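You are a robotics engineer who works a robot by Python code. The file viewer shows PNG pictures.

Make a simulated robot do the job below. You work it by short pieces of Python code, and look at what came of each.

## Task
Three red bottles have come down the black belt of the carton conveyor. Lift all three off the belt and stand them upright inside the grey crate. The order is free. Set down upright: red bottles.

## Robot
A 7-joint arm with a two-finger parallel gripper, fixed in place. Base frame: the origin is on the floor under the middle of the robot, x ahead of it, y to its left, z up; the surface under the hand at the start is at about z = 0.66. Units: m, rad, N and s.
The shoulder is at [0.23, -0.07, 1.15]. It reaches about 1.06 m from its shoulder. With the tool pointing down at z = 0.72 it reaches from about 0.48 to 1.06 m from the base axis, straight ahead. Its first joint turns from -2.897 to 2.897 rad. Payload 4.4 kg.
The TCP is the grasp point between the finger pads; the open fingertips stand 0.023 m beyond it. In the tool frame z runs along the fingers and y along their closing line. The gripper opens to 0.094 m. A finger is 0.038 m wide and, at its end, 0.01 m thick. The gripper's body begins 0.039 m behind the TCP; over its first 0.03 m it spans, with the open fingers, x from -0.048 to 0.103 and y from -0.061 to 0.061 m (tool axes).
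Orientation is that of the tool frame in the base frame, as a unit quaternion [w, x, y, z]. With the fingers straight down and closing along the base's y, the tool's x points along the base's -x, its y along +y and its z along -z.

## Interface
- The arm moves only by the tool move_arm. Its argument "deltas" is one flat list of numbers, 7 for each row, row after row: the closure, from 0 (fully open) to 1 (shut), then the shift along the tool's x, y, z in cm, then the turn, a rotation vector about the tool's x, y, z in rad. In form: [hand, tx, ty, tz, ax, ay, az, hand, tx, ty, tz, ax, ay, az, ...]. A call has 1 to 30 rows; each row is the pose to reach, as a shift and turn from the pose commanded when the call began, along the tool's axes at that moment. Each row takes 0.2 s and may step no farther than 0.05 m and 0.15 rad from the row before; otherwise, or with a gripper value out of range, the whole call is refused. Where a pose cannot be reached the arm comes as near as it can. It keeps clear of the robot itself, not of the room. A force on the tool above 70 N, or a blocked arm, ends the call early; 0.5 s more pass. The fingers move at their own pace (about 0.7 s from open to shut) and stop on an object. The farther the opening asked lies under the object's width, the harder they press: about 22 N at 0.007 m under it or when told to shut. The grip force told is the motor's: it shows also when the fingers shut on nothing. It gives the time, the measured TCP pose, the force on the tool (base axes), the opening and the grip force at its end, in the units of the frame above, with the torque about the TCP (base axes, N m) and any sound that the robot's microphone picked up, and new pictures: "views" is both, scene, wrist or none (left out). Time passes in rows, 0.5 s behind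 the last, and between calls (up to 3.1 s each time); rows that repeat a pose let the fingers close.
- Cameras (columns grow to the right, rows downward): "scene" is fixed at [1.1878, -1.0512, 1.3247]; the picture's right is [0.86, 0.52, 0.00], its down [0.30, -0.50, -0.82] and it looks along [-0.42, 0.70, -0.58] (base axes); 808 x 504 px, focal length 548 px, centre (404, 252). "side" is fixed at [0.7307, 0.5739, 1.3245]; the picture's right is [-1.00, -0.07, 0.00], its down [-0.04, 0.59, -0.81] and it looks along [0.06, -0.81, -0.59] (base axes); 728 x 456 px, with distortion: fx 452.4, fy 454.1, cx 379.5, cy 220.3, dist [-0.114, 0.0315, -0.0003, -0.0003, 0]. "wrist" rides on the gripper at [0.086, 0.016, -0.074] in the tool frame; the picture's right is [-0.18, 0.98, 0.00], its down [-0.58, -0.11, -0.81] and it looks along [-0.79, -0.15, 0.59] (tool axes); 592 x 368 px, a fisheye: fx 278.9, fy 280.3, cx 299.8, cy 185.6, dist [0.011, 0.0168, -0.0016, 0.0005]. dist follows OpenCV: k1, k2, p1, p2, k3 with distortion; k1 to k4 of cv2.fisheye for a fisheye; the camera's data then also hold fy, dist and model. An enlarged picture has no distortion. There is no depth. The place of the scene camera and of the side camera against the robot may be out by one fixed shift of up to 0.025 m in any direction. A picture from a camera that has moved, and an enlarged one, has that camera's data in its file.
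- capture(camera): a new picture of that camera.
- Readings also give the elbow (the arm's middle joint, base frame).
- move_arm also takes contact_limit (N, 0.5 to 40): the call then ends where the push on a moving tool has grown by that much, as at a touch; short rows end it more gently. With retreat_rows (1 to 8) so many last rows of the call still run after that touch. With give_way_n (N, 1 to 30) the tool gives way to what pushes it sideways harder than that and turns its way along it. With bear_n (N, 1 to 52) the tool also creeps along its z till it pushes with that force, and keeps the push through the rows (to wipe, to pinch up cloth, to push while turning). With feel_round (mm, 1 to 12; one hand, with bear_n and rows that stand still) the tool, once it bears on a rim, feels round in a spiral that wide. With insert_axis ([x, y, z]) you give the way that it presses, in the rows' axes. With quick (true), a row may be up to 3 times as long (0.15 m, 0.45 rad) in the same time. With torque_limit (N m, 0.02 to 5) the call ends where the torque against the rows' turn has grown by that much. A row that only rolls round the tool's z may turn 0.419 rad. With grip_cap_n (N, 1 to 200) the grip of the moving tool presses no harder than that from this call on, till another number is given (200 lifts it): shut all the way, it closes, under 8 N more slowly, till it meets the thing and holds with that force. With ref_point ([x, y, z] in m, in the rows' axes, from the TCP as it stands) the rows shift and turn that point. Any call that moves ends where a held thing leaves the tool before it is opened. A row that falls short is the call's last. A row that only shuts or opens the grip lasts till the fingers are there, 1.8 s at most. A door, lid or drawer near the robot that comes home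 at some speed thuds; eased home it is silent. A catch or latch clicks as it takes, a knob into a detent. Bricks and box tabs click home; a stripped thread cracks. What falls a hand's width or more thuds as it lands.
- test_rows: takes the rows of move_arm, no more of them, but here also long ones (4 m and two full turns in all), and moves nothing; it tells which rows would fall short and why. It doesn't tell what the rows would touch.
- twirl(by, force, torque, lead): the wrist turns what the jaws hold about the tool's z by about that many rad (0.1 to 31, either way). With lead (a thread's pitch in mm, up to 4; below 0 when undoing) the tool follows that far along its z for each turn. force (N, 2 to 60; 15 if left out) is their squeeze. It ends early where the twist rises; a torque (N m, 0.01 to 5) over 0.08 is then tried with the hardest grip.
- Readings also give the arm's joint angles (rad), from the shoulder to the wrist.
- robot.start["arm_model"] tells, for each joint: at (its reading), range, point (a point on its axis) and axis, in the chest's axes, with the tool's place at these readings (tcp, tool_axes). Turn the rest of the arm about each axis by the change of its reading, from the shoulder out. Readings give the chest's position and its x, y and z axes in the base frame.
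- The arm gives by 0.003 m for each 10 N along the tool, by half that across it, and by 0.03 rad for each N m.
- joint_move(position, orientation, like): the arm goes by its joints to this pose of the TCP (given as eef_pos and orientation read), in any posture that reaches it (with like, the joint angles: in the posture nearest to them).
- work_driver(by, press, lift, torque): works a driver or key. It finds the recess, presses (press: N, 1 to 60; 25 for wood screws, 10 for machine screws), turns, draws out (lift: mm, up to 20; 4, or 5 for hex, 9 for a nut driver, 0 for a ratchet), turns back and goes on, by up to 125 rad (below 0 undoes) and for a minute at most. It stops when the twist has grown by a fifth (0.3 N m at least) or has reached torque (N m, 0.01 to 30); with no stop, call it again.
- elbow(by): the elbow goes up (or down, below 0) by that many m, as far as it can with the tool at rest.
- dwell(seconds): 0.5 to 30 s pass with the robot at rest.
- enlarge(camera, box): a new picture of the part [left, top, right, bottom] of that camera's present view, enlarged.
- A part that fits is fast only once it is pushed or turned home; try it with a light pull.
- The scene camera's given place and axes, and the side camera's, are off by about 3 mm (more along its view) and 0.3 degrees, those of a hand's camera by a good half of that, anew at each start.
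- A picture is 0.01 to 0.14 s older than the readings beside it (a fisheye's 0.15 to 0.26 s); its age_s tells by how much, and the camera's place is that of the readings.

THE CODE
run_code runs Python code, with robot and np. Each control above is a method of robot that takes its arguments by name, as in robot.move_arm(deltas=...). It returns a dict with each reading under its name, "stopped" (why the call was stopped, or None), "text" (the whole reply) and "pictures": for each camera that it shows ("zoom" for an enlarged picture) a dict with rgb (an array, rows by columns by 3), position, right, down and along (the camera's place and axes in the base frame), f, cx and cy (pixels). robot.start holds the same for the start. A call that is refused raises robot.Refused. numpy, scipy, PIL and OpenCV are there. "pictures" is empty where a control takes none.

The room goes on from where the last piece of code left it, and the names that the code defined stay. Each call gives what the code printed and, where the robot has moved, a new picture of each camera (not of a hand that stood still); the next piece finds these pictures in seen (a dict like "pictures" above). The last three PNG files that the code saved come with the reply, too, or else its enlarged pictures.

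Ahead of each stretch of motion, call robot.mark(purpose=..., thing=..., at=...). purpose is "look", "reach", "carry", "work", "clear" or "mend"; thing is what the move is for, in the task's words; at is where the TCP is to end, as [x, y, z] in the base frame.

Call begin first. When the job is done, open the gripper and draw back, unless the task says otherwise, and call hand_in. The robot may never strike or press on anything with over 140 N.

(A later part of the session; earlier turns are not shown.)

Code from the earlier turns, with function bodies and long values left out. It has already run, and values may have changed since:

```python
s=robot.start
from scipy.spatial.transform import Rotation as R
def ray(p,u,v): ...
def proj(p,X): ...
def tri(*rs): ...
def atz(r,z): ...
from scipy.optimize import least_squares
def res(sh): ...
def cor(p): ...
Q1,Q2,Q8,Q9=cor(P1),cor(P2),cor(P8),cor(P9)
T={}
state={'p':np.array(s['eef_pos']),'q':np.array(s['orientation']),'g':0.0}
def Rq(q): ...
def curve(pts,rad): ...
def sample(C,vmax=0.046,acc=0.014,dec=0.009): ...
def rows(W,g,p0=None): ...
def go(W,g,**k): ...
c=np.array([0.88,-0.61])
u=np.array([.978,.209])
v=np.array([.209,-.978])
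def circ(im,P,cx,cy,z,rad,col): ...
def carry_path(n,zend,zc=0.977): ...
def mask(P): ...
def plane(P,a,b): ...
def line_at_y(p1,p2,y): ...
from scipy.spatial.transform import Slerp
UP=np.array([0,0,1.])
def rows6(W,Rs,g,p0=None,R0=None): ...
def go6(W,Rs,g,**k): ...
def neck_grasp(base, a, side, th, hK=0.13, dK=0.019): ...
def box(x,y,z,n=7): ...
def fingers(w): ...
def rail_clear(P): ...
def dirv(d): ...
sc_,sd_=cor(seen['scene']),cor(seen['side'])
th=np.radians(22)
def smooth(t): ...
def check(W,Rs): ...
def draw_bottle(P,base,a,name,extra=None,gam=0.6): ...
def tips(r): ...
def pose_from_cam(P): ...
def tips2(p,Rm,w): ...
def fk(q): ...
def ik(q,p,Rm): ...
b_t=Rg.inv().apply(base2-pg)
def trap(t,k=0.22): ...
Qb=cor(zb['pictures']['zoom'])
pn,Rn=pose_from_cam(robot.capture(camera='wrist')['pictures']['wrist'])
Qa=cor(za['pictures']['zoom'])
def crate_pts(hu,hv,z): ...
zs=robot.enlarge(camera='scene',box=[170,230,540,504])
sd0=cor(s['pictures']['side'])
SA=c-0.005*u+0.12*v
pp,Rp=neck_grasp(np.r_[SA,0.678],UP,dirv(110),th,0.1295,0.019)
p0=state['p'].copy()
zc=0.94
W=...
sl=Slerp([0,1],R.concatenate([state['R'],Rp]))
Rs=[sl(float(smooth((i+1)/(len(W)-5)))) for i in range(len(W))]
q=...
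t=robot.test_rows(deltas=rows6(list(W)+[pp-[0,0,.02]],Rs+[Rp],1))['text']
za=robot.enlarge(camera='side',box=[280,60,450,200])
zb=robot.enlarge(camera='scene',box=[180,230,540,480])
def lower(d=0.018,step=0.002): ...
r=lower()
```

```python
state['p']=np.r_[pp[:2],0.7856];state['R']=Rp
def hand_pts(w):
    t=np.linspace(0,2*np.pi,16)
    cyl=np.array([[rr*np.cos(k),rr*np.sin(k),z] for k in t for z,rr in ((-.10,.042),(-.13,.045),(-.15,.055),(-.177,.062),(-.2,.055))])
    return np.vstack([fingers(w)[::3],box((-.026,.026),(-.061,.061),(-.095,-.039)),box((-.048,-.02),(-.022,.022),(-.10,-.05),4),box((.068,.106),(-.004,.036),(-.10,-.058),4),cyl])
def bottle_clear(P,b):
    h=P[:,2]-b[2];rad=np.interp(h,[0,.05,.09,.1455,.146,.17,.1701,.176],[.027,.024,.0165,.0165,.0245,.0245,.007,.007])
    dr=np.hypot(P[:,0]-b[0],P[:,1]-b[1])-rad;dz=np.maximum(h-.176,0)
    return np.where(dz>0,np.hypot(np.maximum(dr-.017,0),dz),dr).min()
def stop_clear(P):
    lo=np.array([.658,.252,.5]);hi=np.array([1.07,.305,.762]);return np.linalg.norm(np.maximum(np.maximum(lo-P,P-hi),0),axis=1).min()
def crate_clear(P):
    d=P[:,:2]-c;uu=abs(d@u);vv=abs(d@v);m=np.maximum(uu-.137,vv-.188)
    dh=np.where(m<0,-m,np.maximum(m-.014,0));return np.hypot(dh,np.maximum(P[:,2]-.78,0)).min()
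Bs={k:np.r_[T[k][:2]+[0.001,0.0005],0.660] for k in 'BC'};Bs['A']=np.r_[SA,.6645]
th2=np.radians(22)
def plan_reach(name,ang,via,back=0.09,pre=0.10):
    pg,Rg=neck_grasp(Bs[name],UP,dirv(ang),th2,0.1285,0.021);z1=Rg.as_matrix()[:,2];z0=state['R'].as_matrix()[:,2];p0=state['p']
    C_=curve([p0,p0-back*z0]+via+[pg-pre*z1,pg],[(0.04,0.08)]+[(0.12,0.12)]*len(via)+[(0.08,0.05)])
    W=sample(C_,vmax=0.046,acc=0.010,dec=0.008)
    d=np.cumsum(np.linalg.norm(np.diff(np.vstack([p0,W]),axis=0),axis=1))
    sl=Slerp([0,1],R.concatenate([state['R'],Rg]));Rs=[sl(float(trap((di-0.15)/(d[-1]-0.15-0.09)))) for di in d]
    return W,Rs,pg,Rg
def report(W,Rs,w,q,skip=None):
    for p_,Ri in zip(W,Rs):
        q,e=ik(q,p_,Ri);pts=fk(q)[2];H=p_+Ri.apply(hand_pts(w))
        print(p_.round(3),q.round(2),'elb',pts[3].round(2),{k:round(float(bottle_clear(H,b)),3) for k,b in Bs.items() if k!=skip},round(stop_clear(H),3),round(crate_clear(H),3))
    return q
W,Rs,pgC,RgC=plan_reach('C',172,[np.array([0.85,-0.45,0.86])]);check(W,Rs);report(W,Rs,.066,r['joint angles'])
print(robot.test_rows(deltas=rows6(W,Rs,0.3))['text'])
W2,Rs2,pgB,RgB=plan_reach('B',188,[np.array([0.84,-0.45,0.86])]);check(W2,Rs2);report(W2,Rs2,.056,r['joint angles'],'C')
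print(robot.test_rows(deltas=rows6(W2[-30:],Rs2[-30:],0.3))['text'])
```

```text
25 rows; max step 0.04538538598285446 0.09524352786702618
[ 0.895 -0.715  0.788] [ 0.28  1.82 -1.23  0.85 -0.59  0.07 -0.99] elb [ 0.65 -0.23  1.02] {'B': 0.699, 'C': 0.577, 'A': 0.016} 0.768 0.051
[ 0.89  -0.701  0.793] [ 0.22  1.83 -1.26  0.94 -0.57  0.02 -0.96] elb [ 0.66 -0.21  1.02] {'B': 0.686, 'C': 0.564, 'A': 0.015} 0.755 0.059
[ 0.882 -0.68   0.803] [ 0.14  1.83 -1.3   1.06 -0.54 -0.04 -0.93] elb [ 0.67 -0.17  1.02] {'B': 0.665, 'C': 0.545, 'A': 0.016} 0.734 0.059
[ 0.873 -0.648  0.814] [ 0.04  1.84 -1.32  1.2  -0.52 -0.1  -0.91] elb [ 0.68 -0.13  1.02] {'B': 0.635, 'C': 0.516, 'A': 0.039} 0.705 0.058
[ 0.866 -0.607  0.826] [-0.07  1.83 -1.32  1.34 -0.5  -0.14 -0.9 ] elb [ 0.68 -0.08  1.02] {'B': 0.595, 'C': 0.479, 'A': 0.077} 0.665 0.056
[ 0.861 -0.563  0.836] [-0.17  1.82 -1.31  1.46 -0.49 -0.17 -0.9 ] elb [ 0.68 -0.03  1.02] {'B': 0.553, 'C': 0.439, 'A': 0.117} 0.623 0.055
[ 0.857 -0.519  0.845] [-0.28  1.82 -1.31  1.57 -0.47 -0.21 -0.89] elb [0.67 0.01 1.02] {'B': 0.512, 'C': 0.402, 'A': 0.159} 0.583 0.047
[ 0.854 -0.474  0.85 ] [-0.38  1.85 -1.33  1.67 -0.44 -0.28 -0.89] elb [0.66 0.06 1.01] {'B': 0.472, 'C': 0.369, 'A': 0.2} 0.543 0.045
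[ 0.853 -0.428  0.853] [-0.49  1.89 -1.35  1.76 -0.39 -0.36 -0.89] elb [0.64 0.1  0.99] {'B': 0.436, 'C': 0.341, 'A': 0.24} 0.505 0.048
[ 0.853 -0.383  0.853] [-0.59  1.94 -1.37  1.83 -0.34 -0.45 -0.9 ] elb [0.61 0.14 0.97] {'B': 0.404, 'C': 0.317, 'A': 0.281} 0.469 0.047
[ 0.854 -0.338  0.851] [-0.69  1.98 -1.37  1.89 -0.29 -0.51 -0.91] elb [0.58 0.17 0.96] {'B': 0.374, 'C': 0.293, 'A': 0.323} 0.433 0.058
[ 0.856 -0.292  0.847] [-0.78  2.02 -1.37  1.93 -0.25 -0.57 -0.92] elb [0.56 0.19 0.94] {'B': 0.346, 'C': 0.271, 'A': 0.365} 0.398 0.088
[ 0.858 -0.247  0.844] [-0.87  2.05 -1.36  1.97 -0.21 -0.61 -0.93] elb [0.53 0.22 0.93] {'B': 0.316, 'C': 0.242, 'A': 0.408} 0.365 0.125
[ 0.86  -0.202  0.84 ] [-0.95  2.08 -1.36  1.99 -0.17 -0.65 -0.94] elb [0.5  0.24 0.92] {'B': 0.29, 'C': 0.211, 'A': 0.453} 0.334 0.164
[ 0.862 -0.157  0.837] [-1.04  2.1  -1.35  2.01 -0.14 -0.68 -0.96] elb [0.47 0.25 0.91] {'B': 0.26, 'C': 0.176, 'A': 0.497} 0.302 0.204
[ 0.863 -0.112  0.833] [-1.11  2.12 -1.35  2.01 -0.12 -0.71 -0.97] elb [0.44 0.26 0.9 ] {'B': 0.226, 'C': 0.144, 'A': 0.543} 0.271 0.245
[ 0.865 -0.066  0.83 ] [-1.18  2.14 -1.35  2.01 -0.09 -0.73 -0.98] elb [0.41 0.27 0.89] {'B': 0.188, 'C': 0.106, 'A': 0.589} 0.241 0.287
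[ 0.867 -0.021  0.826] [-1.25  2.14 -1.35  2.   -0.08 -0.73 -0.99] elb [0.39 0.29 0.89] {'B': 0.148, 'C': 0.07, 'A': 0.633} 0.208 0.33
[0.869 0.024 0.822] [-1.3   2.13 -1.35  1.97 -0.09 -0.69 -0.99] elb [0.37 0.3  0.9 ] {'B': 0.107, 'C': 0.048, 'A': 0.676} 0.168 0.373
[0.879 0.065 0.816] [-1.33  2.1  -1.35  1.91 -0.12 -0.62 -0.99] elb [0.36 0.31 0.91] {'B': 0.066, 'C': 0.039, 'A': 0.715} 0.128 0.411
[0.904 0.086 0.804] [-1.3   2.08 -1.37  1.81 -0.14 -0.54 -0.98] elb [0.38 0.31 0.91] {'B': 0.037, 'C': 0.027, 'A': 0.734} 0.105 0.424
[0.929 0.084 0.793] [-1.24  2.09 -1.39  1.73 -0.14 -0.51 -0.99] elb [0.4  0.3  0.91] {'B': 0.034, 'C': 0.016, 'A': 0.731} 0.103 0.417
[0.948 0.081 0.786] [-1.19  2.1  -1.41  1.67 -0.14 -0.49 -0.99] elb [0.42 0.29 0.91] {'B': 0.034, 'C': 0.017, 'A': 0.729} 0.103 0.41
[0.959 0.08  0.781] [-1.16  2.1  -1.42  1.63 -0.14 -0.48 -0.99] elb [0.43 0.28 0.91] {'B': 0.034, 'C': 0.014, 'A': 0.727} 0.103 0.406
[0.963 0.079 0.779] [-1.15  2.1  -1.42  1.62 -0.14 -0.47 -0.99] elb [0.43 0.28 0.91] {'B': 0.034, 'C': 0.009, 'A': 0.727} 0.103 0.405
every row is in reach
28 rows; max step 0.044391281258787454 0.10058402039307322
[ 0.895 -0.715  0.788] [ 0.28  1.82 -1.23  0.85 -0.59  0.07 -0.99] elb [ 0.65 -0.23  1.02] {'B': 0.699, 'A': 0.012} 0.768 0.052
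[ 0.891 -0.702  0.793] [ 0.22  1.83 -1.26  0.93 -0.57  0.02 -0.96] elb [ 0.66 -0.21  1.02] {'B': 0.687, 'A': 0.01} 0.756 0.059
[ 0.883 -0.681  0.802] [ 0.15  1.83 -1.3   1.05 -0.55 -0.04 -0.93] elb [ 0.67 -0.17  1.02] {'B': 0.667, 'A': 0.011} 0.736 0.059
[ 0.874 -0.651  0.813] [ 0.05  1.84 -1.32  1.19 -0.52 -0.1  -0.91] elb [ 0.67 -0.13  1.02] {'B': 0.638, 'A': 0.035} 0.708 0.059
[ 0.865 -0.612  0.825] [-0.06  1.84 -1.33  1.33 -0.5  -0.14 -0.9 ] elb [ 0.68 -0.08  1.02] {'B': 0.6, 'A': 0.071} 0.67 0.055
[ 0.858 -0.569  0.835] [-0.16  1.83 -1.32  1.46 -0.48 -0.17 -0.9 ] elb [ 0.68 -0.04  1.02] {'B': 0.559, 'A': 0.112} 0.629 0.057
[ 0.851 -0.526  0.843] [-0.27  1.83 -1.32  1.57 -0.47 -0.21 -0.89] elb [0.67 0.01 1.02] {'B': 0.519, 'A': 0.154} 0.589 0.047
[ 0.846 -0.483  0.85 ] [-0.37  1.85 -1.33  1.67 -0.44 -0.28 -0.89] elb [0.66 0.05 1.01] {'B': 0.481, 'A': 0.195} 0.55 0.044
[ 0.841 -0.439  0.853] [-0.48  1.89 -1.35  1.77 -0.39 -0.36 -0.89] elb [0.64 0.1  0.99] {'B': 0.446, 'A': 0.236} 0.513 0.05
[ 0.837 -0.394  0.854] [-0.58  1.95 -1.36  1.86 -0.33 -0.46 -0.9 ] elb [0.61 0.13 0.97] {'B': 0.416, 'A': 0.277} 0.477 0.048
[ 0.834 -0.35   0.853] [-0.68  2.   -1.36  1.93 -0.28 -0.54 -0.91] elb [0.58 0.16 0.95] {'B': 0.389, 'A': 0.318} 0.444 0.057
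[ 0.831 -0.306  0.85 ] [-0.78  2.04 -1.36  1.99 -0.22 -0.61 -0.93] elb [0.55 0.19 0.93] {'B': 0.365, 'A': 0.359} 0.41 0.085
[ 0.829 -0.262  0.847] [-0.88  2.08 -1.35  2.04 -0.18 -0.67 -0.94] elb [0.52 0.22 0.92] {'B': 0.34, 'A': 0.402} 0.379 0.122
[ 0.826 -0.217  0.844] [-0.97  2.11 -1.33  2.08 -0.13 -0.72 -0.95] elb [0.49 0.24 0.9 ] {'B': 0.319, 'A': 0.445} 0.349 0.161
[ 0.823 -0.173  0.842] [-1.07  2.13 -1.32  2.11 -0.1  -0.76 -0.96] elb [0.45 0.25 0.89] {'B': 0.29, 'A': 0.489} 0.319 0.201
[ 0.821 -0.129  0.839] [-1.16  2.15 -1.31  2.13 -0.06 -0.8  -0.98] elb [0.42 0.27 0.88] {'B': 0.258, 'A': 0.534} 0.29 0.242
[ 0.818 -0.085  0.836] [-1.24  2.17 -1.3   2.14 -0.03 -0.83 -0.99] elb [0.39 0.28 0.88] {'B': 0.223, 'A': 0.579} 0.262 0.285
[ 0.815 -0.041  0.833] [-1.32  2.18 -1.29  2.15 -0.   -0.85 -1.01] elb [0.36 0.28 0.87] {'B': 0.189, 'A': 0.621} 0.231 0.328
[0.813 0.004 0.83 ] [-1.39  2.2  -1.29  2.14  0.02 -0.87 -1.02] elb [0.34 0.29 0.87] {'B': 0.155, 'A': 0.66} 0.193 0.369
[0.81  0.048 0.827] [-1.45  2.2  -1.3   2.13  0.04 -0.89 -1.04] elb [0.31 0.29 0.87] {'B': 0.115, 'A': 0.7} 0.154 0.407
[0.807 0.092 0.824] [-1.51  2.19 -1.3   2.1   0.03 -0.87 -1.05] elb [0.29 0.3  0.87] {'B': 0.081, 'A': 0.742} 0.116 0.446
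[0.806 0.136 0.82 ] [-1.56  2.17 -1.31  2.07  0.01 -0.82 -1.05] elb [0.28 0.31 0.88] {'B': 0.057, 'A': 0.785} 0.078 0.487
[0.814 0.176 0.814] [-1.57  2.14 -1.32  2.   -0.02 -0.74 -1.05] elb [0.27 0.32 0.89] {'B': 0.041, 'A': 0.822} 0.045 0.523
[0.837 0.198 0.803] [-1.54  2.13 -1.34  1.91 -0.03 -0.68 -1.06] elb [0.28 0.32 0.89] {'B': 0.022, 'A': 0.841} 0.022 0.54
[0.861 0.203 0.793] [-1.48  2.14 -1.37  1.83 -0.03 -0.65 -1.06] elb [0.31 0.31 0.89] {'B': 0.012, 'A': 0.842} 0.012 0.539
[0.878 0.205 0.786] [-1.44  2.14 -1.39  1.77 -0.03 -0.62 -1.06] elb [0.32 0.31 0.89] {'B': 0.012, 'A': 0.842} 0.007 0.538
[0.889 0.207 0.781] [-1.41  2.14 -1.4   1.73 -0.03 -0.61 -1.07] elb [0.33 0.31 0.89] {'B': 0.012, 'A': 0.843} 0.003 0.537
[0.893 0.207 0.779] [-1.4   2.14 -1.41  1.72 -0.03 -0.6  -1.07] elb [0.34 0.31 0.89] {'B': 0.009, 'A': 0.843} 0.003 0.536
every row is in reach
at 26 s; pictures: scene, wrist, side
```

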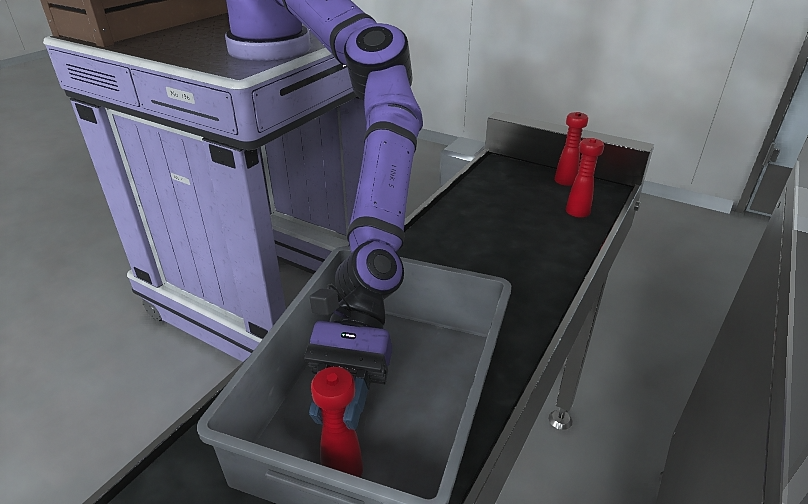

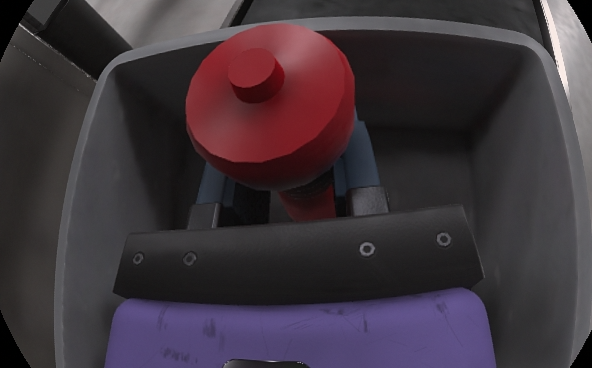

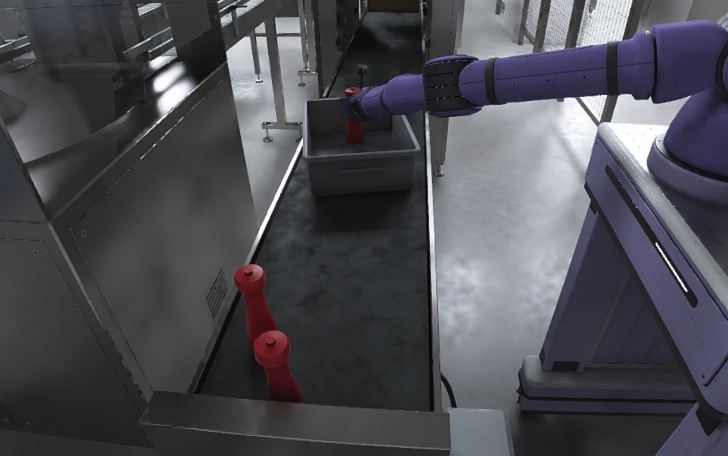

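```python
print('cart +y corner',atz(ray(sc_,388,28),0.94))
def ik_el(q,p,Rm,ez):
    def f(q):
        pc,Rc,pts,_=fk(q);return np.r_[p-pc,0.3*(Rm*Rc.inv()).as_rotvec(),0.3*(pts[3][2]-ez)]
    o=least_squares(f,np.array(q,float));return o.x,np.abs(o.fun).max()
q0=np.array(r['joint angles'])
for nm,pg_,Rg_ in (('C',pgC,RgC),('B',pgB,RgB)):
    q=np.array([-1.15,2.1,-1.42,1.62,-0.14,-0.47,-0.99])
    for ez in (1.0,1.1,1.15,1.2,1.25,1.3):
        q,e=ik_el(q,pg_-0.07*Rg_.as_matrix()[:,2],Rg_,ez);print(nm,ez,q.round(2),round(e,5),fk(q)[2][3].round(2))
z0=Rp.as_matrix()[:,2];pret=state['p']-0.09*z0+[0,0,.01];qr,_=ik(q0,pret,Rp)
qC,_=ik_el([-1.1,1.4,-0.8,1.8,-0.6,-0.8,-1.5],pgC-0.08*RgC.as_matrix()[:,2],RgC,1.16);print(qr,qC)
for t in np.linspace(0,1,16):
    q=qr+(qC-qr)*t;p_,Ri,pts,_=fk(q);H=p_+Ri.apply(hand_pts(.066))
    print(p_.round(3),Ri.as_matrix()[:,2].round(2),'elb',pts[3].round(2),{k:round(float(bottle_clear(H,b)),3) for k,b in Bs.items()},round(crate_clear(H),3))
# can a gentle bend of the orientation on the way do the same?
def endq(W,Rs,dl,q):
    d=np.cumsum(np.linalg.norm(np.diff(np.vstack([state['p'],W]),axis=0),axis=1));tt=np.clip((d-.10)/(d[-1]-.19),0,1)
    Rs=[R.from_rotvec(np.array(dl)*np.sin(np.pi*t)**2)*Ri for t,Ri in zip(tt,Rs)]
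    for p_,Ri in zip(W,Rs): q,e=ik(q,p_,Ri)
    return q
for dl in ([.5,0,0],[-.5,0,0],[0,.5,0],[0,-.5,0],[0,0,.5],[0,0,-.5]):
    q=endq(W,Rs,dl,q0);print(dl,q.round(2),fk(q)[2][3].round(2))
```

```text
cart +y corner [0.3342 0.2836 0.94  ]
C 1.0 [-1.24  1.87 -1.19  1.83  0.11 -0.54 -1.47] 0.0 [0.41 0.34 1.  ]
C 1.1 [-1.11  1.63 -0.97  1.83  0.36 -0.61 -2.01] 0.0 [0.47 0.33 1.1 ]
C 1.15 [-1.02  1.51 -0.84  1.83  0.45 -0.68 -2.26] 0.0 [0.5  0.31 1.15]
C 1.2 [-0.89  1.39 -0.67  1.83  0.52 -0.77 -2.51] 0.0 [0.54 0.28 1.2 ]
C 1.25 [-0.69  1.27 -0.42  1.83  0.55 -0.9  -2.81] 0.0 [0.59 0.21 1.25]
C 1.3 [-0.34  1.2   0.    1.83  0.51 -1.09 -3.2 ] 0.00585 [0.65 0.08 1.28]
B 1.0 [-1.45  1.86 -1.15  1.93  0.16 -0.7  -1.54] 0.0 [0.32 0.36 1.  ]
B 1.1 [-1.32  1.63 -0.95  1.93  0.31 -0.77 -1.98] 0.0 [0.38 0.37 1.1 ]
B 1.15 [-1.22  1.51 -0.83  1.93  0.36 -0.83 -2.2 ] 0.0 [0.42 0.36 1.15]
B 1.2 [-1.1   1.39 -0.67  1.93  0.4  -0.9  -2.43] 0.0 [0.47 0.33 1.2 ]
B 1.25 [-0.9   1.28 -0.44  1.93  0.42 -1.   -2.71] 0.0 [0.53 0.28 1.25]
B 1.3 [-0.51  1.19  0.    1.93  0.38 -1.16 -3.15] 0.0042 [0.62 0.15 1.29]
[ 0.0106  1.8237 -1.3319  1.2624 -0.5364 -0.1333 -0.893 ] [-1.0224  1.489  -0.8194  1.8549  0.4618 -0.6971 -2.2823]
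[ 0.868 -0.641  0.829] [ 0.32 -0.87 -0.37] elb [ 0.68 -0.11  1.02] {'B': 0.629, 'C': 0.512, 'A': 0.05} 0.066
[ 0.893 -0.597  0.825] [ 0.37 -0.84 -0.4 ] elb [ 0.68 -0.08  1.03] {'B': 0.588, 'C': 0.47, 'A': 0.07} 0.06
[ 0.915 -0.55   0.822] [ 0.43 -0.79 -0.43] elb [ 0.69 -0.05  1.04] {'B': 0.546, 'C': 0.428, 'A': 0.108} 0.048
[ 0.935 -0.502  0.818] [ 0.49 -0.75 -0.45] elb [ 0.68 -0.02  1.05] {'B': 0.504, 'C': 0.386, 'A': 0.155} 0.022
[ 0.951 -0.452  0.815] [ 0.54 -0.7  -0.46] elb [0.68 0.01 1.06] {'B': 0.461, 'C': 0.344, 'A': 0.205} 0.01
[ 0.964 -0.402  0.812] [ 0.59 -0.65 -0.47] elb [0.68 0.04 1.07] {'B': 0.418, 'C': 0.303, 'A': 0.256} 0.012
[ 0.974 -0.35   0.809] [ 0.64 -0.6  -0.48] elb [0.67 0.08 1.08] {'B': 0.375, 'C': 0.263, 'A': 0.309} 0.001
[ 0.98  -0.298  0.807] [ 0.69 -0.54 -0.48] elb [0.66 0.11 1.09] {'B': 0.333, 'C': 0.223, 'A': 0.363} 0.043
[ 0.982 -0.245  0.806] [ 0.73 -0.48 -0.48] elb [0.65 0.14 1.1 ] {'B': 0.292, 'C': 0.187, 'A': 0.415} 0.087
[ 0.98  -0.194  0.805] [ 0.77 -0.43 -0.47] elb [0.63 0.17 1.1 ] {'B': 0.251, 'C': 0.154, 'A': 0.468} 0.136
[ 0.974 -0.142  0.804] [ 0.81 -0.37 -0.46] elb [0.61 0.2  1.11] {'B': 0.213, 'C': 0.111, 'A': 0.516} 0.186
[ 0.965 -0.092  0.804] [ 0.84 -0.32 -0.45] elb [0.6  0.22 1.12] {'B': 0.178, 'C': 0.074, 'A': 0.563} 0.236
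[ 0.952 -0.044  0.805] [ 0.86 -0.27 -0.43] elb [0.57 0.25 1.13] {'B': 0.141, 'C': 0.038, 'A': 0.609} 0.286
[0.934 0.003 0.806] [ 0.88 -0.22 -0.41] elb [0.55 0.27 1.14] {'B': 0.104, 'C': 0.01, 'A': 0.654} 0.336
[0.914 0.048 0.807] [ 0.9  -0.17 -0.39] elb [0.53 0.29 1.15] {'B': 0.069, 'C': -0.001, 'A': 0.697} 0.385
[0.89  0.09  0.809] [ 0.92 -0.13 -0.37] elb [0.5  0.31 1.16] {'B': 0.039, 'C': 0.038, 'A': 0.739} 0.432
[0.5, 0, 0] [-1.11  1.94 -1.27  1.62  0.07 -0.47 -1.39] [0.46 0.3  0.97]
[-0.5, 0, 0] [-1.16  2.19 -1.51  1.62 -0.24 -0.49 -0.79] [0.42 0.26 0.88]
[0, 0.5, 0] [-1.12  1.96 -1.29  1.62  0.04 -0.46 -1.34] [0.45 0.3  0.96]
[0, -0.5, 0] [-1.16  2.19 -1.51  1.62 -0.24 -0.49 -0.78] [0.42 0.26 0.88]
[0, 0, 0.5] [-1.15  2.08 -1.41  1.62 -0.12 -0.47 -1.03] [0.43 0.28 0.92]
[0, 0, -0.5] [-1.16  2.14 -1.46  1.62 -0.18 -0.48 -0.9 ] [0.42 0.27 0.9 ]
at 26 s; pictures: none, as the robot has not moved
```

```python
SC=c+0.052*u+0.045*v;SB=c-0.052*u+0.045*v
ppC,RpC=neck_grasp(np.r_[SC,.6645],UP,dirv(120),th2,.1285,.021);ppB,RpB=neck_grasp(np.r_[SB,.6645],UP,dirv(104),th2,.1285,.021)
def sim(q,poses,verbose=True):
    for nm,p_,R_ in poses:
        pc,Rc,_,_=fk(q);sl=Slerp([0,1],R.concatenate([Rc,R_]));qs=[]
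        for t in np.linspace(0,1,11)[1:]: q,e=ik(q,pc+(p_-pc)*t,sl(t));qs.append(q)
        if verbose: print('  ',nm,q.round(2),fk(q)[2][3].round(2),'min j7',np.min(qs,0)[6].round(2),round(e,4))
    return q
pmid=np.array([0.853,-0.33,0.85]);_,Rmid=neck_grasp(Bs['C'],UP,dirv(140),th2)
for nm,ps,Rs_ in (('ret',pret,Rp),('mid',pmid,Rmid)):
  for ez in (1.15,1.22):
    q=sim(qr,[('s',ps,Rs_)]);z_=fk(q)[2][3][2]
    for e_ in np.linspace(z_,ez,10): q,_=ik_el(q,ps,Rs_,e_)
    print(nm,ez,q.round(2))
    sim(q,[('preC',pgC-0.1*RgC.as_matrix()[:,2],RgC),('C',pgC,RgC),('up',pgC+[-.03,-.2,.16],RgC),('over',ppC+[0,0,.16],RpC),('pC',ppC,RpC),('ret',ppC-.12*RpC.as_matrix()[:,2],RpC),('preB',pgB-0.1*RgB.as_matrix()[:,2],RgB),('B',pgB,RgB),('over',ppB+[0,0,.16],RpB),('pB',ppB,RpB)])
for p_,R_ in ((ppC,RpC),(ppB,RpB)):
    H=p_+R_.apply(hand_pts(.066));print(crate_clear(H),bottle_clear(H,Bs['A']),bottle_clear(H,np.r_[SC,.6645]))
```

```text
s [ 0.01  1.82 -1.33  1.26 -0.54 -0.13 -0.89] [ 0.68 -0.11  1.02] min j7 -0.89 0.0
ret 1.15 [ 0.18  1.51 -0.8   1.26  1.01 -0.32 -2.97]
   preC [-0.66  1.22 -0.34  1.91  0.56 -0.97 -2.87] [0.59 0.2  1.27] min j7 -2.87 0.0
   C [-0.57  1.34 -0.36  1.62  0.54 -0.83 -2.92] [0.63 0.17 1.22] min j7 -2.92 0.0
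   up [-0.32  1.   -0.46  1.96  0.03 -0.91 -2.74] [0.63 0.04 1.37] min j7 -2.89 0.0
   over [ 0.18  1.36 -0.83  1.23  0.55 -0.22 -2.7 ] [ 0.68 -0.18  1.22] min j7 -2.72 0.0
   pC [ 0.18  1.7  -0.97  1.    0.84 -0.21 -2.69] [ 0.68 -0.19  1.07] min j7 -2.69 0.0
   ret [ 0.01  1.47 -0.8   1.49  0.62 -0.45 -2.59] [ 0.7  -0.1   1.17] min j7 -2.67 0.0
   preB [-0.93  1.24 -0.43  2.01  0.43 -1.04 -2.71] [0.52 0.28 1.26] min j7 -2.71 0.0
   B [-0.83  1.35 -0.45  1.72  0.4  -0.89 -2.74] [0.56 0.26 1.21] min j7 -2.74 0.0
   over [ 0.08  1.43 -1.05  1.41  0.8  -0.12 -2.64] [ 0.69 -0.14  1.19] min j7 -2.7 0.0
   pB [ 0.07  1.82 -1.21  1.21  1.06 -0.04 -2.52] [ 0.67 -0.14  1.02] min j7 -2.63 0.0
   s [ 0.01  1.82 -1.33  1.26 -0.54 -0.13 -0.89] [ 0.68 -0.11  1.02] min j7 -0.89 0.0
ret 1.22 [ 0.5   1.33 -0.2   1.26  0.93 -0.66 -3.46]
   preC [-0.24  1.18  0.15  1.91  0.49 -1.2  -3.3 ] [0.66 0.04 1.29] min j7 -3.31 0.0
   C [-0.2   1.3   0.12  1.62  0.46 -1.02 -3.36] [0.68 0.03 1.24] min j7 -3.36 0.0
   up [ 0.09  0.93  0.04  1.96  0.11 -0.94 -3.21] [ 0.63 -0.1   1.4 ] min j7 -3.34 0.0
   over [ 0.4   1.21 -0.36  1.23  0.85 -0.42 -3.41] [ 0.64 -0.26  1.28] min j7 -3.41 0.0
   pC [ 0.44  1.51 -0.33  1.    0.86 -0.5  -3.38] [ 0.65 -0.28  1.14] min j7 -3.4 0.0
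   ret [ 0.34  1.27 -0.28  1.49  0.71 -0.72 -3.18] [ 0.66 -0.23  1.25] min j7 -3.35 0.0
   preB [-0.44  1.17  0.1   2.01  0.37 -1.25 -3.23] [0.63 0.12 1.3 ] min j7 -3.23 0.0
   B [-0.41  1.27  0.08  1.72  0.34 -1.07 -3.27] [0.65 0.11 1.25] min j7 -3.27 0.0
   over [ 0.39  1.16 -0.41  1.41  1.12 -0.53 -3.49] [ 0.63 -0.25  1.3 ] min j7 -3.49 0.0
   pB [ 0.44  1.44 -0.37  1.21  1.1  -0.61 -3.4 ] [ 0.65 -0.28  1.17] min j7 -3.47 0.0
   s [-0.7   2.1  -1.43  1.93 -0.18 -0.7  -0.94] [0.56 0.16 0.91] min j7 -0.94 0.0
mid 1.15 [-0.47  1.52 -0.97  1.93  0.25 -0.73 -2.02]
   preC [-1.1   1.52 -0.87  1.91  0.43 -0.69 -2.18] [0.47 0.33 1.15] min j7 -2.18 0.0
   C [-0.94  1.62 -0.9   1.62  0.43 -0.58 -2.21] [0.53 0.29 1.1 ] min j7 -2.21 0.0
   up [-0.69  1.31 -0.98  1.96 -0.07 -0.93 -2.09] [0.6  0.19 1.25] min j7 -2.19 0.0
   over [ 0.1   1.47 -1.06  1.23 -0.   -0.18 -1.93] [ 0.69 -0.15  1.18] min j7 -2.07 0.0
   pC [ 0.12  1.83 -1.24  1.    0.26 -0.12 -1.83] [ 0.67 -0.16  1.02] min j7 -1.92 0.0
   ret [-0.15  1.69 -1.13  1.49  0.21 -0.32 -1.82] [ 0.69 -0.04  1.08] min j7 -1.83 0.0
   preB [-1.36  1.6  -0.93  2.01  0.32 -0.81 -1.98] [0.36 0.38 1.11] min j7 -1.98 0.0
   B [-1.21  1.68 -0.97  1.72  0.31 -0.69 -2.01] [0.43 0.35 1.08] min j7 -2.01 0.0
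   over [ 0.04  1.5  -1.15  1.41  0.08 -0.08 -1.83] [ 0.69 -0.13  1.17] min j7 -1.98 0.0
   pB [ 0.06  1.84 -1.25  1.21  0.27 -0.02 -1.69] [ 0.67 -0.14  1.01] min j7 -1.82 0.0
   s [-0.7   2.1  -1.43  1.93 -0.18 -0.7  -0.94] [0.56 0.16 0.91] min j7 -0.94 0.0
mid 1.22 [-0.33  1.36 -0.77  1.93  0.35 -0.8  -2.35]
   preC [-0.91  1.34 -0.63  1.91  0.53 -0.82 -2.54] [0.53 0.28 1.22] min j7 -2.54 0.0
   C [-0.78  1.46 -0.66  1.62  0.52 -0.69 -2.59] [0.58 0.24 1.17] min j7 -2.59 0.0
   up [-0.53  1.13 -0.74  1.96 -0.02 -0.91 -2.42] [0.62 0.13 1.32] min j7 -2.56 0.0
   over [ 0.13  1.42 -0.96  1.23  0.27 -0.19 -2.29] [ 0.69 -0.16  1.2 ] min j7 -2.4 0.0
   pC [ 0.14  1.79 -1.15  1.    0.55 -0.14 -2.21] [ 0.67 -0.17  1.03] min j7 -2.29 0.0
   ret [-0.09  1.59 -1.    1.49  0.43 -0.36 -2.19] [ 0.7  -0.06  1.12] min j7 -2.21 0.0
   preB [-1.17  1.4  -0.71  2.01  0.4  -0.92 -2.36] [0.43 0.35 1.2 ] min j7 -2.36 0.0
   B [-1.05  1.5  -0.73  1.72  0.38 -0.78 -2.39] [0.49 0.32 1.15] min j7 -2.39 0.0
   over [ 0.05  1.47 -1.11  1.41  0.41 -0.09 -2.2 ] [ 0.69 -0.13  1.18] min j7 -2.35 0.0
   pB [ 0.06  1.84 -1.24  1.21  0.62 -0.02 -2.05] [ 0.67 -0.14  1.01] min j7 -2.18 0.0
0.03951025197890548 0.030986356585290545 0.009363152829229428
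0.02168432574036387 0.0421164710114128 0.03243707056296688
at 26 s; pictures: none, as the robot has not moved
```

```python
gopen=1-0.066/0.094
p0=state['p'].copy();pret=p0-0.11*z0
W=np.vstack([p0,sample(curve([p0,pret],[]),acc=0.012,dec=0.012)]);Rs=[Rp]*len(W);check(W,Rs)
robot.mark(purpose='clear',thing='red bottle',at=pret.tolist())
r=go6(W,Rs,gopen,views='wrist')
q=np.array(r['joint angles']);zz0=fk(q)[2][3][2];pf,Rf,_,_=fk(q)
for by in np.arange(0.01,0.16,0.01):
    q,_=ik_el(q,pf,Rf,zz0+by)
    if q[6]<-2.3: break
print(by,q.round(2))
r=robot.elbow(by=float(by));print(r['text'])
```

```text
8 rows; max step 0.029001383000296803 0.0
t: 29.3
eef_pos: [0.8629, -0.6247, 0.8285]
orientation: [0.32, 0.679, -0.478, 0.457]
contact_force: [-0.5, -0.4, -0.2]
ft_torque: [0.02, 0.01, -0.02]
width: 0.0662
grasp_force: 0.0
joint angles: [-0.035, 1.827, -1.332, 1.325, -0.503, -0.155, -0.906]
elbow: [0.6817, -0.0959, 1.022]
joints allow a turn about the tool's z of: [6.283, -2.793]
chest position: [0.2321, -0.0012, 1.1487]
chest axes: [[1.0, 0.0001, -0.0016], [-0.0001, 1.0, 0.0007], [0.0016, -0.0007, 1.0]]
err [ 0.0008 -0.001   0.0017] [ 0.0042 -0.001  -0.0035]
0.08 [ 0.05  1.63 -1.04  1.33  0.72 -0.19 -2.43]
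t: 31.4
eef_pos: [0.8631, -0.6242, 0.8282]
orientation: [0.32, 0.679, -0.478, 0.457]
contact_force: [0.1, -1.3, 0.2]
ft_torque: [0.0, 0.03, 0.02]
width: 0.0662
grasp_force: 0.0
joint angles: [0.044, 1.634, -1.045, 1.325, 0.714, -0.188, -2.416]
elbow: [0.6929, -0.1287, 1.1004]
chest position: [0.2321, -0.0012, 1.1487]
chest axes: [[1.0, 0.0001, -0.0016], [-0.0001, 1.0, 0.0007], [0.0016, -0.0007, 1.0]]
at 31 s; pictures: scene, wrist, side
```

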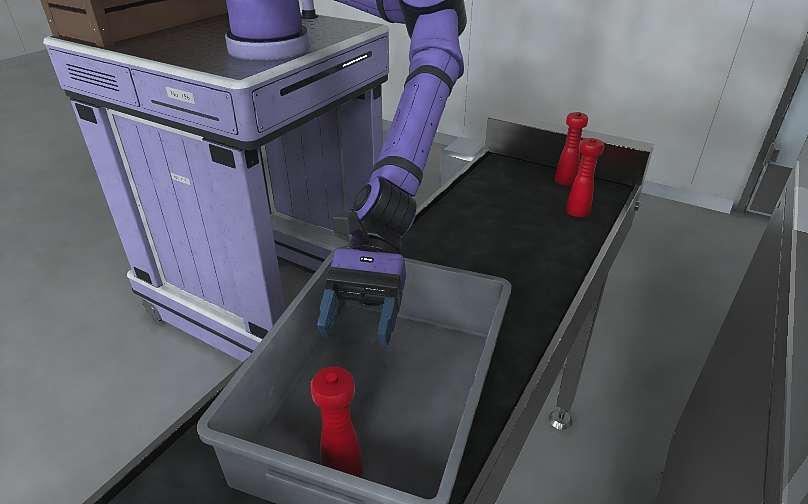

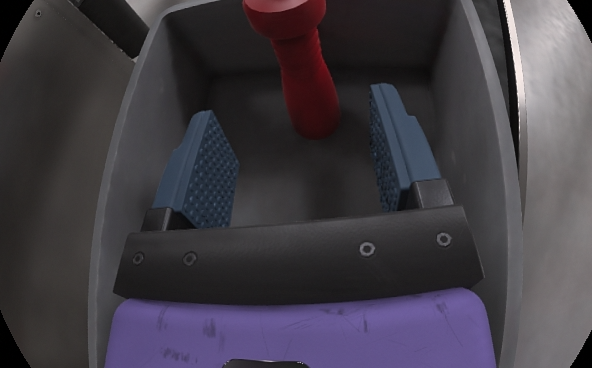

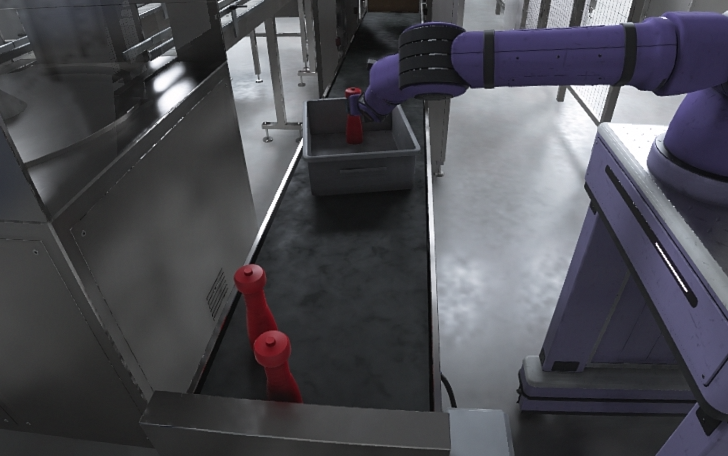

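```python
def plan_reach2(name,ang,via,th_=th2,hK=0.1285,dK=0.021,pre=0.11,d0=0.0):
    pg,Rg=neck_grasp(Bs[name],UP,dirv(ang),th_,hK,dK);z1=Rg.as_matrix()[:,2];p0=state['p']
    C_=curve([p0]+via+[pg-pre*z1,pg],[(0.12,0.12)]*len(via)+[(0.09,0.055)])
    W=sample(C_,vmax=0.046,acc=0.011,dec=0.007)
    d=np.cumsum(np.linalg.norm(np.diff(np.vstack([p0,W]),axis=0),axis=1))
    sl=Slerp([0,1],R.concatenate([state['R'],Rg]));Rs=[sl(float(trap((di-d0)/(d[-1]-d0-0.09)))) for di in d]
    return W,Rs,pg,Rg
W,Rs,pgC,RgC=plan_reach2('C',172,[np.array([0.855,-0.46,0.86])]);check(W,Rs);report(W,Rs,.066,r['joint angles'])
t=robot.test_rows(deltas=rows6(W,Rs,gopen))['text'];assert 'every row is in reach' in t
q=r['joint angles']
for p_,Ri in zip(W,Rs):
    q,_=ik(q,p_,Ri);H=p_+Ri.apply(hand_pts(.066))
    assert fk(q)[2][3][2]>1.08 and crate_clear(H)>0.03 and min(bottle_clear(H,b) for b in Bs.values())>0.007
robot.mark(purpose='reach',thing='second red bottle',at=pgC.tolist())
r=go6(W,Rs,gopen,views='both')
```

```text
23 rows; max step 0.04535581027716081 0.08858485215715063
[ 0.862 -0.618  0.828] [ 0.03  1.64 -1.05  1.34  0.72 -0.19 -2.41] elb [ 0.69 -0.12  1.1 ] {'B': 0.606, 'C': 0.491, 'A': 0.07} 0.676 0.058
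[ 0.861 -0.602  0.831] [-0.    1.62 -1.04  1.38  0.72 -0.21 -2.41] elb [ 0.69 -0.1   1.11] {'B': 0.591, 'C': 0.476, 'A': 0.086} 0.661 0.06
[ 0.86  -0.575  0.837] [-0.05  1.59 -1.02  1.45  0.7  -0.24 -2.41] elb [ 0.7  -0.08  1.12] {'B': 0.565, 'C': 0.452, 'A': 0.107} 0.636 0.062
[ 0.859 -0.537  0.843] [-0.11  1.55 -0.98  1.54  0.67 -0.29 -2.4 ] elb [ 0.7  -0.05  1.14] {'B': 0.531, 'C': 0.421, 'A': 0.14} 0.602 0.052
[ 0.857 -0.492  0.849] [-0.17  1.49 -0.93  1.64  0.62 -0.38 -2.39] elb [ 0.7  -0.02  1.16] {'B': 0.492, 'C': 0.387, 'A': 0.18} 0.562 0.043
[ 0.856 -0.447  0.853] [-0.23  1.45 -0.89  1.73  0.56 -0.48 -2.38] elb [0.69 0.   1.18] {'B': 0.456, 'C': 0.359, 'A': 0.221} 0.525 0.049
[ 0.856 -0.402  0.854] [-0.29  1.41 -0.85  1.81  0.51 -0.56 -2.36] elb [0.69 0.03 1.2 ] {'B': 0.423, 'C': 0.334, 'A': 0.262} 0.488 0.048
[ 0.856 -0.357  0.853] [-0.35  1.39 -0.82  1.87  0.47 -0.64 -2.35] elb [0.68 0.06 1.21] {'B': 0.392, 'C': 0.308, 'A': 0.304} 0.452 0.049
[ 0.857 -0.311  0.849] [-0.41  1.38 -0.8   1.92  0.45 -0.71 -2.35] elb [0.67 0.09 1.21] {'B': 0.363, 'C': 0.285, 'A': 0.346} 0.417 0.073
[ 0.858 -0.266  0.846] [-0.47  1.37 -0.78  1.96  0.43 -0.76 -2.35] elb [0.66 0.11 1.21] {'B': 0.333, 'C': 0.257, 'A': 0.39} 0.383 0.108
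[ 0.858 -0.221  0.843] [-0.53  1.36 -0.76  1.99  0.41 -0.81 -2.35] elb [0.64 0.14 1.22] {'B': 0.305, 'C': 0.227, 'A': 0.434} 0.351 0.147
[ 0.859 -0.176  0.84 ] [-0.59  1.36 -0.74  2.01  0.4  -0.86 -2.36] elb [0.63 0.16 1.22] {'B': 0.277, 'C': 0.193, 'A': 0.479} 0.319 0.188
[ 0.859 -0.13   0.837] [-0.65  1.36 -0.72  2.03  0.39 -0.89 -2.37] elb [0.62 0.19 1.22] {'B': 0.243, 'C': 0.16, 'A': 0.524} 0.287 0.229
[ 0.86  -0.085  0.833] [-0.7   1.35 -0.71  2.03  0.38 -0.92 -2.38] elb [0.6  0.21 1.22] {'B': 0.206, 'C': 0.125, 'A': 0.57} 0.256 0.271
[ 0.86 -0.04  0.83] [-0.76  1.35 -0.69  2.02  0.38 -0.93 -2.4 ] elb [0.58 0.23 1.22] {'B': 0.167, 'C': 0.088, 'A': 0.616} 0.224 0.314
[0.861 0.005 0.827] [-0.82  1.35 -0.68  2.01  0.4  -0.92 -2.42] elb [0.56 0.25 1.22] {'B': 0.127, 'C': 0.061, 'A': 0.659} 0.186 0.358
[0.866 0.049 0.822] [-0.87  1.35 -0.66  1.96  0.45 -0.87 -2.46] elb [0.55 0.27 1.22] {'B': 0.087, 'C': 0.05, 'A': 0.7} 0.145 0.398
[0.884 0.08  0.812] [-0.9   1.37 -0.66  1.88  0.5  -0.8  -2.5 ] elb [0.54 0.28 1.21] {'B': 0.05, 'C': 0.04, 'A': 0.729} 0.113 0.424
[0.911 0.087 0.801] [-0.87  1.41 -0.67  1.79  0.52 -0.75 -2.52] elb [0.55 0.27 1.19] {'B': 0.034, 'C': 0.021, 'A': 0.735} 0.103 0.424
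[0.934 0.083 0.792] [-0.84  1.43 -0.68  1.72  0.51 -0.72 -2.53] elb [0.56 0.26 1.18] {'B': 0.034, 'C': 0.015, 'A': 0.731} 0.103 0.415
[0.95  0.081 0.785] [-0.82  1.45 -0.68  1.66  0.51 -0.7  -2.54] elb [0.57 0.25 1.17] {'B': 0.034, 'C': 0.017, 'A': 0.728} 0.103 0.409
[0.96  0.08  0.781] [-0.8   1.47 -0.68  1.63  0.52 -0.68 -2.55] elb [0.57 0.25 1.17] {'B': 0.034, 'C': 0.013, 'A': 0.727} 0.103 0.406
[0.963 0.079 0.779] [-0.8   1.47 -0.68  1.62  0.52 -0.68 -2.55] elb [0.58 0.25 1.16] {'B': 0.034, 'C': 0.009, 'A': 0.727} 0.103 0.405
t: 36.3
eef_pos: [0.9631, 0.0799, 0.7816]
orientation: [0.04, 0.827, -0.058, 0.558]
contact_force: [1.6, -0.2, 0.4]
ft_torque: [-0.01, 0.02, -0.03]
width: 0.0662
grasp_force: 0.1
joint angles: [-0.799, 1.463, -0.681, 1.627, 0.518, -0.681, -2.559]
elbow: [0.5762, 0.2447, 1.1674]
joints allow a turn about the tool's z of: [6.283, -1.745]
chest position: [0.2317, -0.0001, 1.1491]
chest axes: [[1.0, 0.0001, -0.0015], [-0.0001, 1.0, -0.0004], [0.0015, 0.0004, 1.0]]
err [-0.      0.0006  0.0021] [-0.0015 -0.0002 -0.0014]
at 36 s; pictures: scene, wrist, side
```

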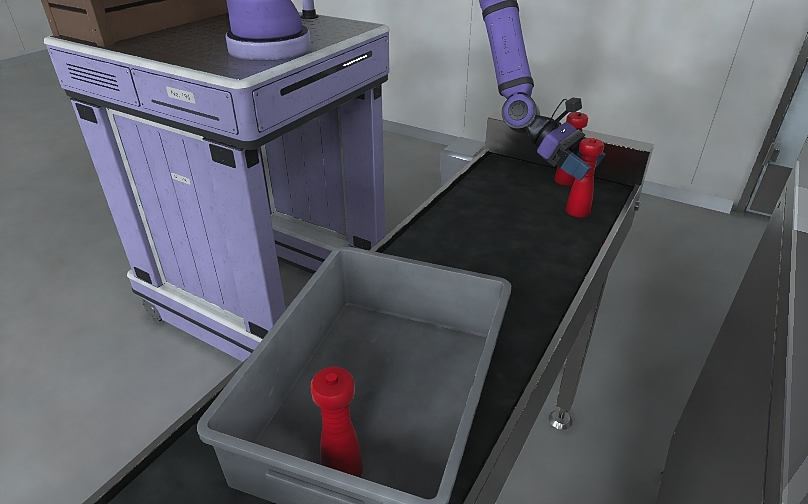

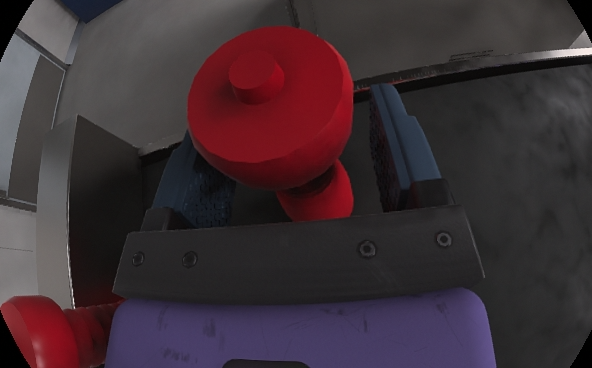

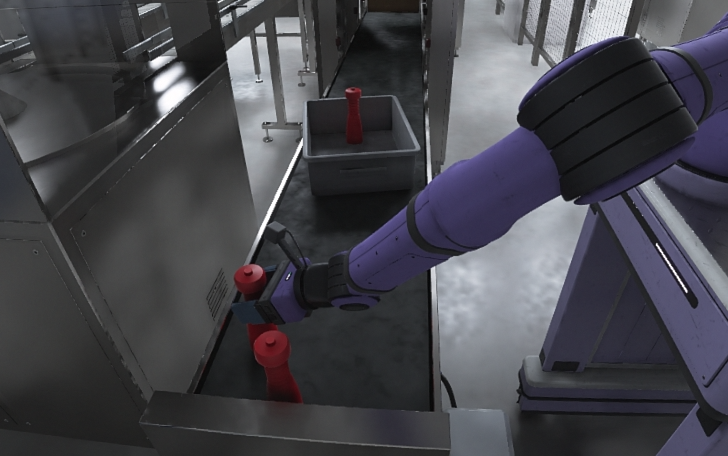

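```python
zb=robot.enlarge(camera='scene',box=[500,115,670,225]);zw=robot.enlarge(camera='wrist',box=[170,30,430,230]);za=robot.enlarge(camera='side',box=[190,240,360,350])
Qw=zw['pictures']['zoom'];pn,Rn=pose_from_cam(Qw);print(pn,state['p'],(Rn*state['R'].inv()).as_rotvec())
for P,nm in ((cor(za['pictures']['zoom']),'a.png'),(cor(zb['pictures']['zoom']),'b.png'),(Qw,'w.png')): draw_bottle(P,Bs['C'],UP,nm,tips2(pn,Rn,.066))
```

```text
[0.964  0.08   0.7842] [0.9631 0.0793 0.7795] [-0.0052  0.0012 -0.0001]
at 36 s; pictures: a.png, b.png, w.png
```

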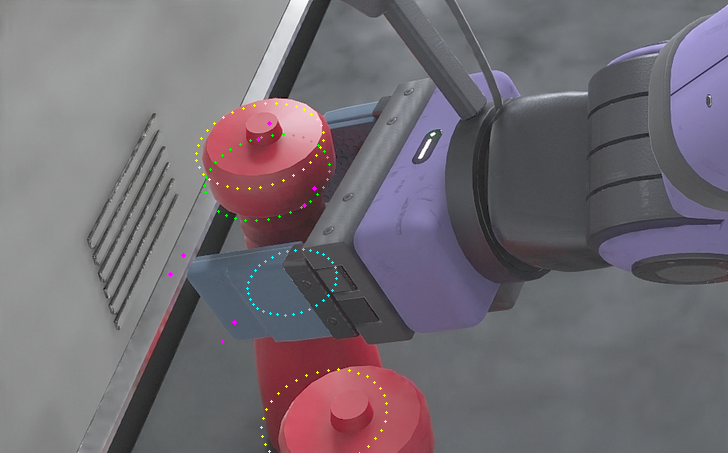

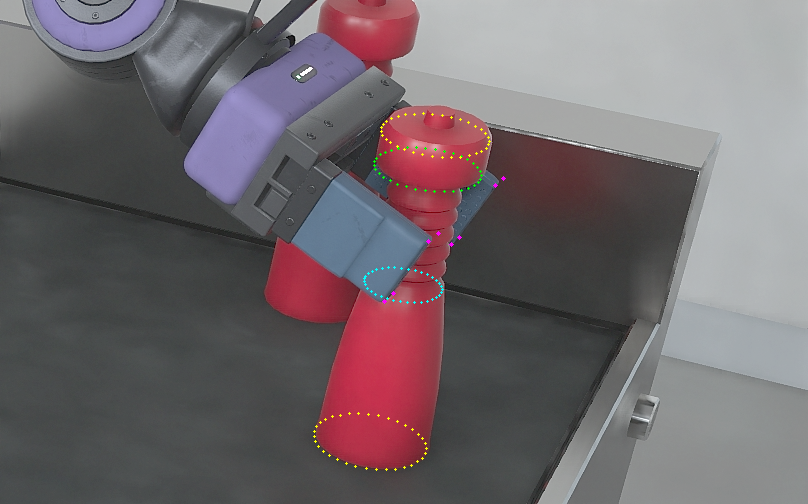

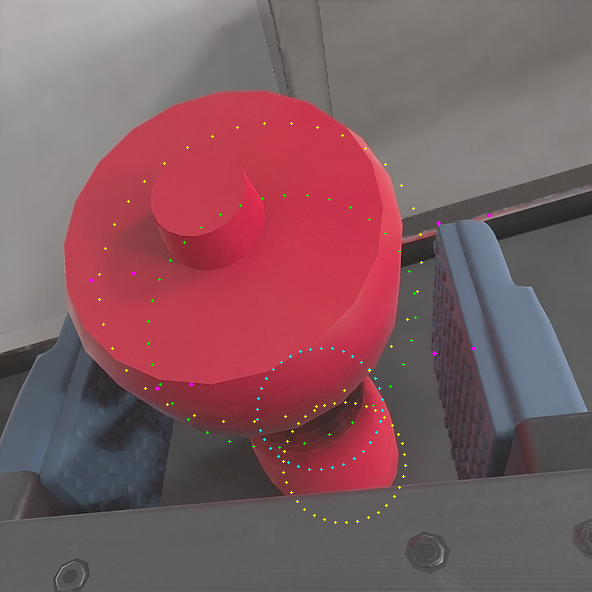

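```python
def plan_carry(name,spot,ang,pg_,Rg_,lead,stop=0.010,ang0=None):
    bt=Rg_.inv().apply(Bs[name]-pg_);Rp_=R.from_rotvec(UP*np.radians(ang-ang0))*Rg_
    pe=np.r_[spot,.6645+stop]-Rp_.apply(bt);p0=pg_;zc=pg_[2]+0.16
    W=sample(curve([p0,np.r_[p0[:2]+lead,zc],np.r_[pe[:2],zc],pe],[(0.14,0.25),(0.08,0.08)]),vmax=0.044,acc=0.009,dec=0.008)
    d=np.cumsum(np.linalg.norm(np.diff(np.vstack([p0,W]),axis=0),axis=1))
    sl=Slerp([0,1],R.concatenate([Rg_,Rp_]));Rs=[sl(float(trap((di-0.10)/(d[-1]-0.10-0.13)))) for di in d]
    return W,Rs,bt
def verify(W,Rs,bt,name,q,w=.03):
    out=[]
    for p_,Ri in zip(W,Rs):
        q,_=ik(q,p_,Ri);H=p_+Ri.apply(hand_pts(w));b=p_+Ri.apply(bt);t=np.linspace(0,6.28,20)
        ring=b+0.027*np.stack([np.cos(t),np.sin(t),0*t],1)
        out.append([fk(q)[2][3][2],q[6],crate_clear(H),crate_clear(ring),min(bottle_clear(np.vstack([H,ring]),bb) for k,bb in Bs.items() if k!=name),stop_clear(np.vstack([H,ring]))])
    m=np.min(out,0);print('min elbow z, j7, hand-crate, bottle-crate, others, stop',m);return m
W,Rs,btC=plan_carry('C',SC,120,pgC,RgC,np.array([-.003,-.015]),ang0=172)
check(W,Rs);m=verify(W,Rs,btC,'C',r['joint angles']);assert len(W)<=30 and m[2:].min()>0.02
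assert 'every row is in reach' in robot.test_rows(deltas=rows6(W,Rs,1))['text']
r=go6([state['p']],[state['R']],1.0)
assert 0.027<r['width']<0.034
robot.mark(purpose='carry',thing='second red bottle',at=(W[-1]-[0,0,.01]).tolist())
r=go6(W,Rs,1.0,views='both')
za=robot.enlarge(camera='side',box=[280,60,450,200]);zb=robot.enlarge(camera='scene',box=[180,230,540,480])
```

```text
26 rows; max step 0.04379119167767542 0.07448341063101185
min elbow z, j7, hand-crate, bottle-crate, others, stop [ 1.0539 -2.556   0.0436  0.04    0.0341  0.1049]
t: 37.3
eef_pos: [0.963, 0.0783, 0.7816]
orientation: [0.039, 0.827, -0.059, 0.558]
contact_force: [0.5, 0.0, 0.1]
mean force: [0.18, 0.15, -0.1]
ft_torque: [0.02, -0.02, 0.0]
width: 0.0306
grasp_force: 22.5
joint angles: [-0.798, 1.463, -0.681, 1.627, 0.517, -0.686, -2.555]
elbow: [0.5762, 0.2447, 1.1674]
joints allow a turn about the tool's z of: [6.283, -1.745]
chest position: [0.2317, -0.0002, 1.1491]
chest axes: [[1.0, 0.0, -0.0015], [0.0, 1.0, -0.0004], [0.0015, 0.0004, 1.0]]
err [-0.0001 -0.001   0.0021] [ 0.0013 -0.0004 -0.0019]
t: 42.9
eef_pos: [0.9379, -0.6367, 0.7943]
orientation: [0.278, 0.719, -0.415, 0.484]
contact_force: [-0.4, 0.1, -0.3]
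ft_torque: [0.01, 0.0, 0.02]
width: 0.0306
grasp_force: 21.7
joint angles: [0.147, 1.728, -1.077, 1.028, 0.6, -0.169, -2.351]
elbow: [0.6788, -0.174, 1.0579]
joints allow a turn about the tool's z of: [6.283, -2.793]
chest position: [0.2322, -0.0, 1.1495]
chest axes: [[1.0, 0.0, -0.0017], [0.0, 1.0, 0.0008], [0.0017, -0.0008, 1.0]]
err [ 0.0014 -0.      0.0003] [ 0.0036 -0.0002  0.0016]
at 43 s; pictures: scene, wrist, side, 092_zoom.png, 093_zoom.png
```

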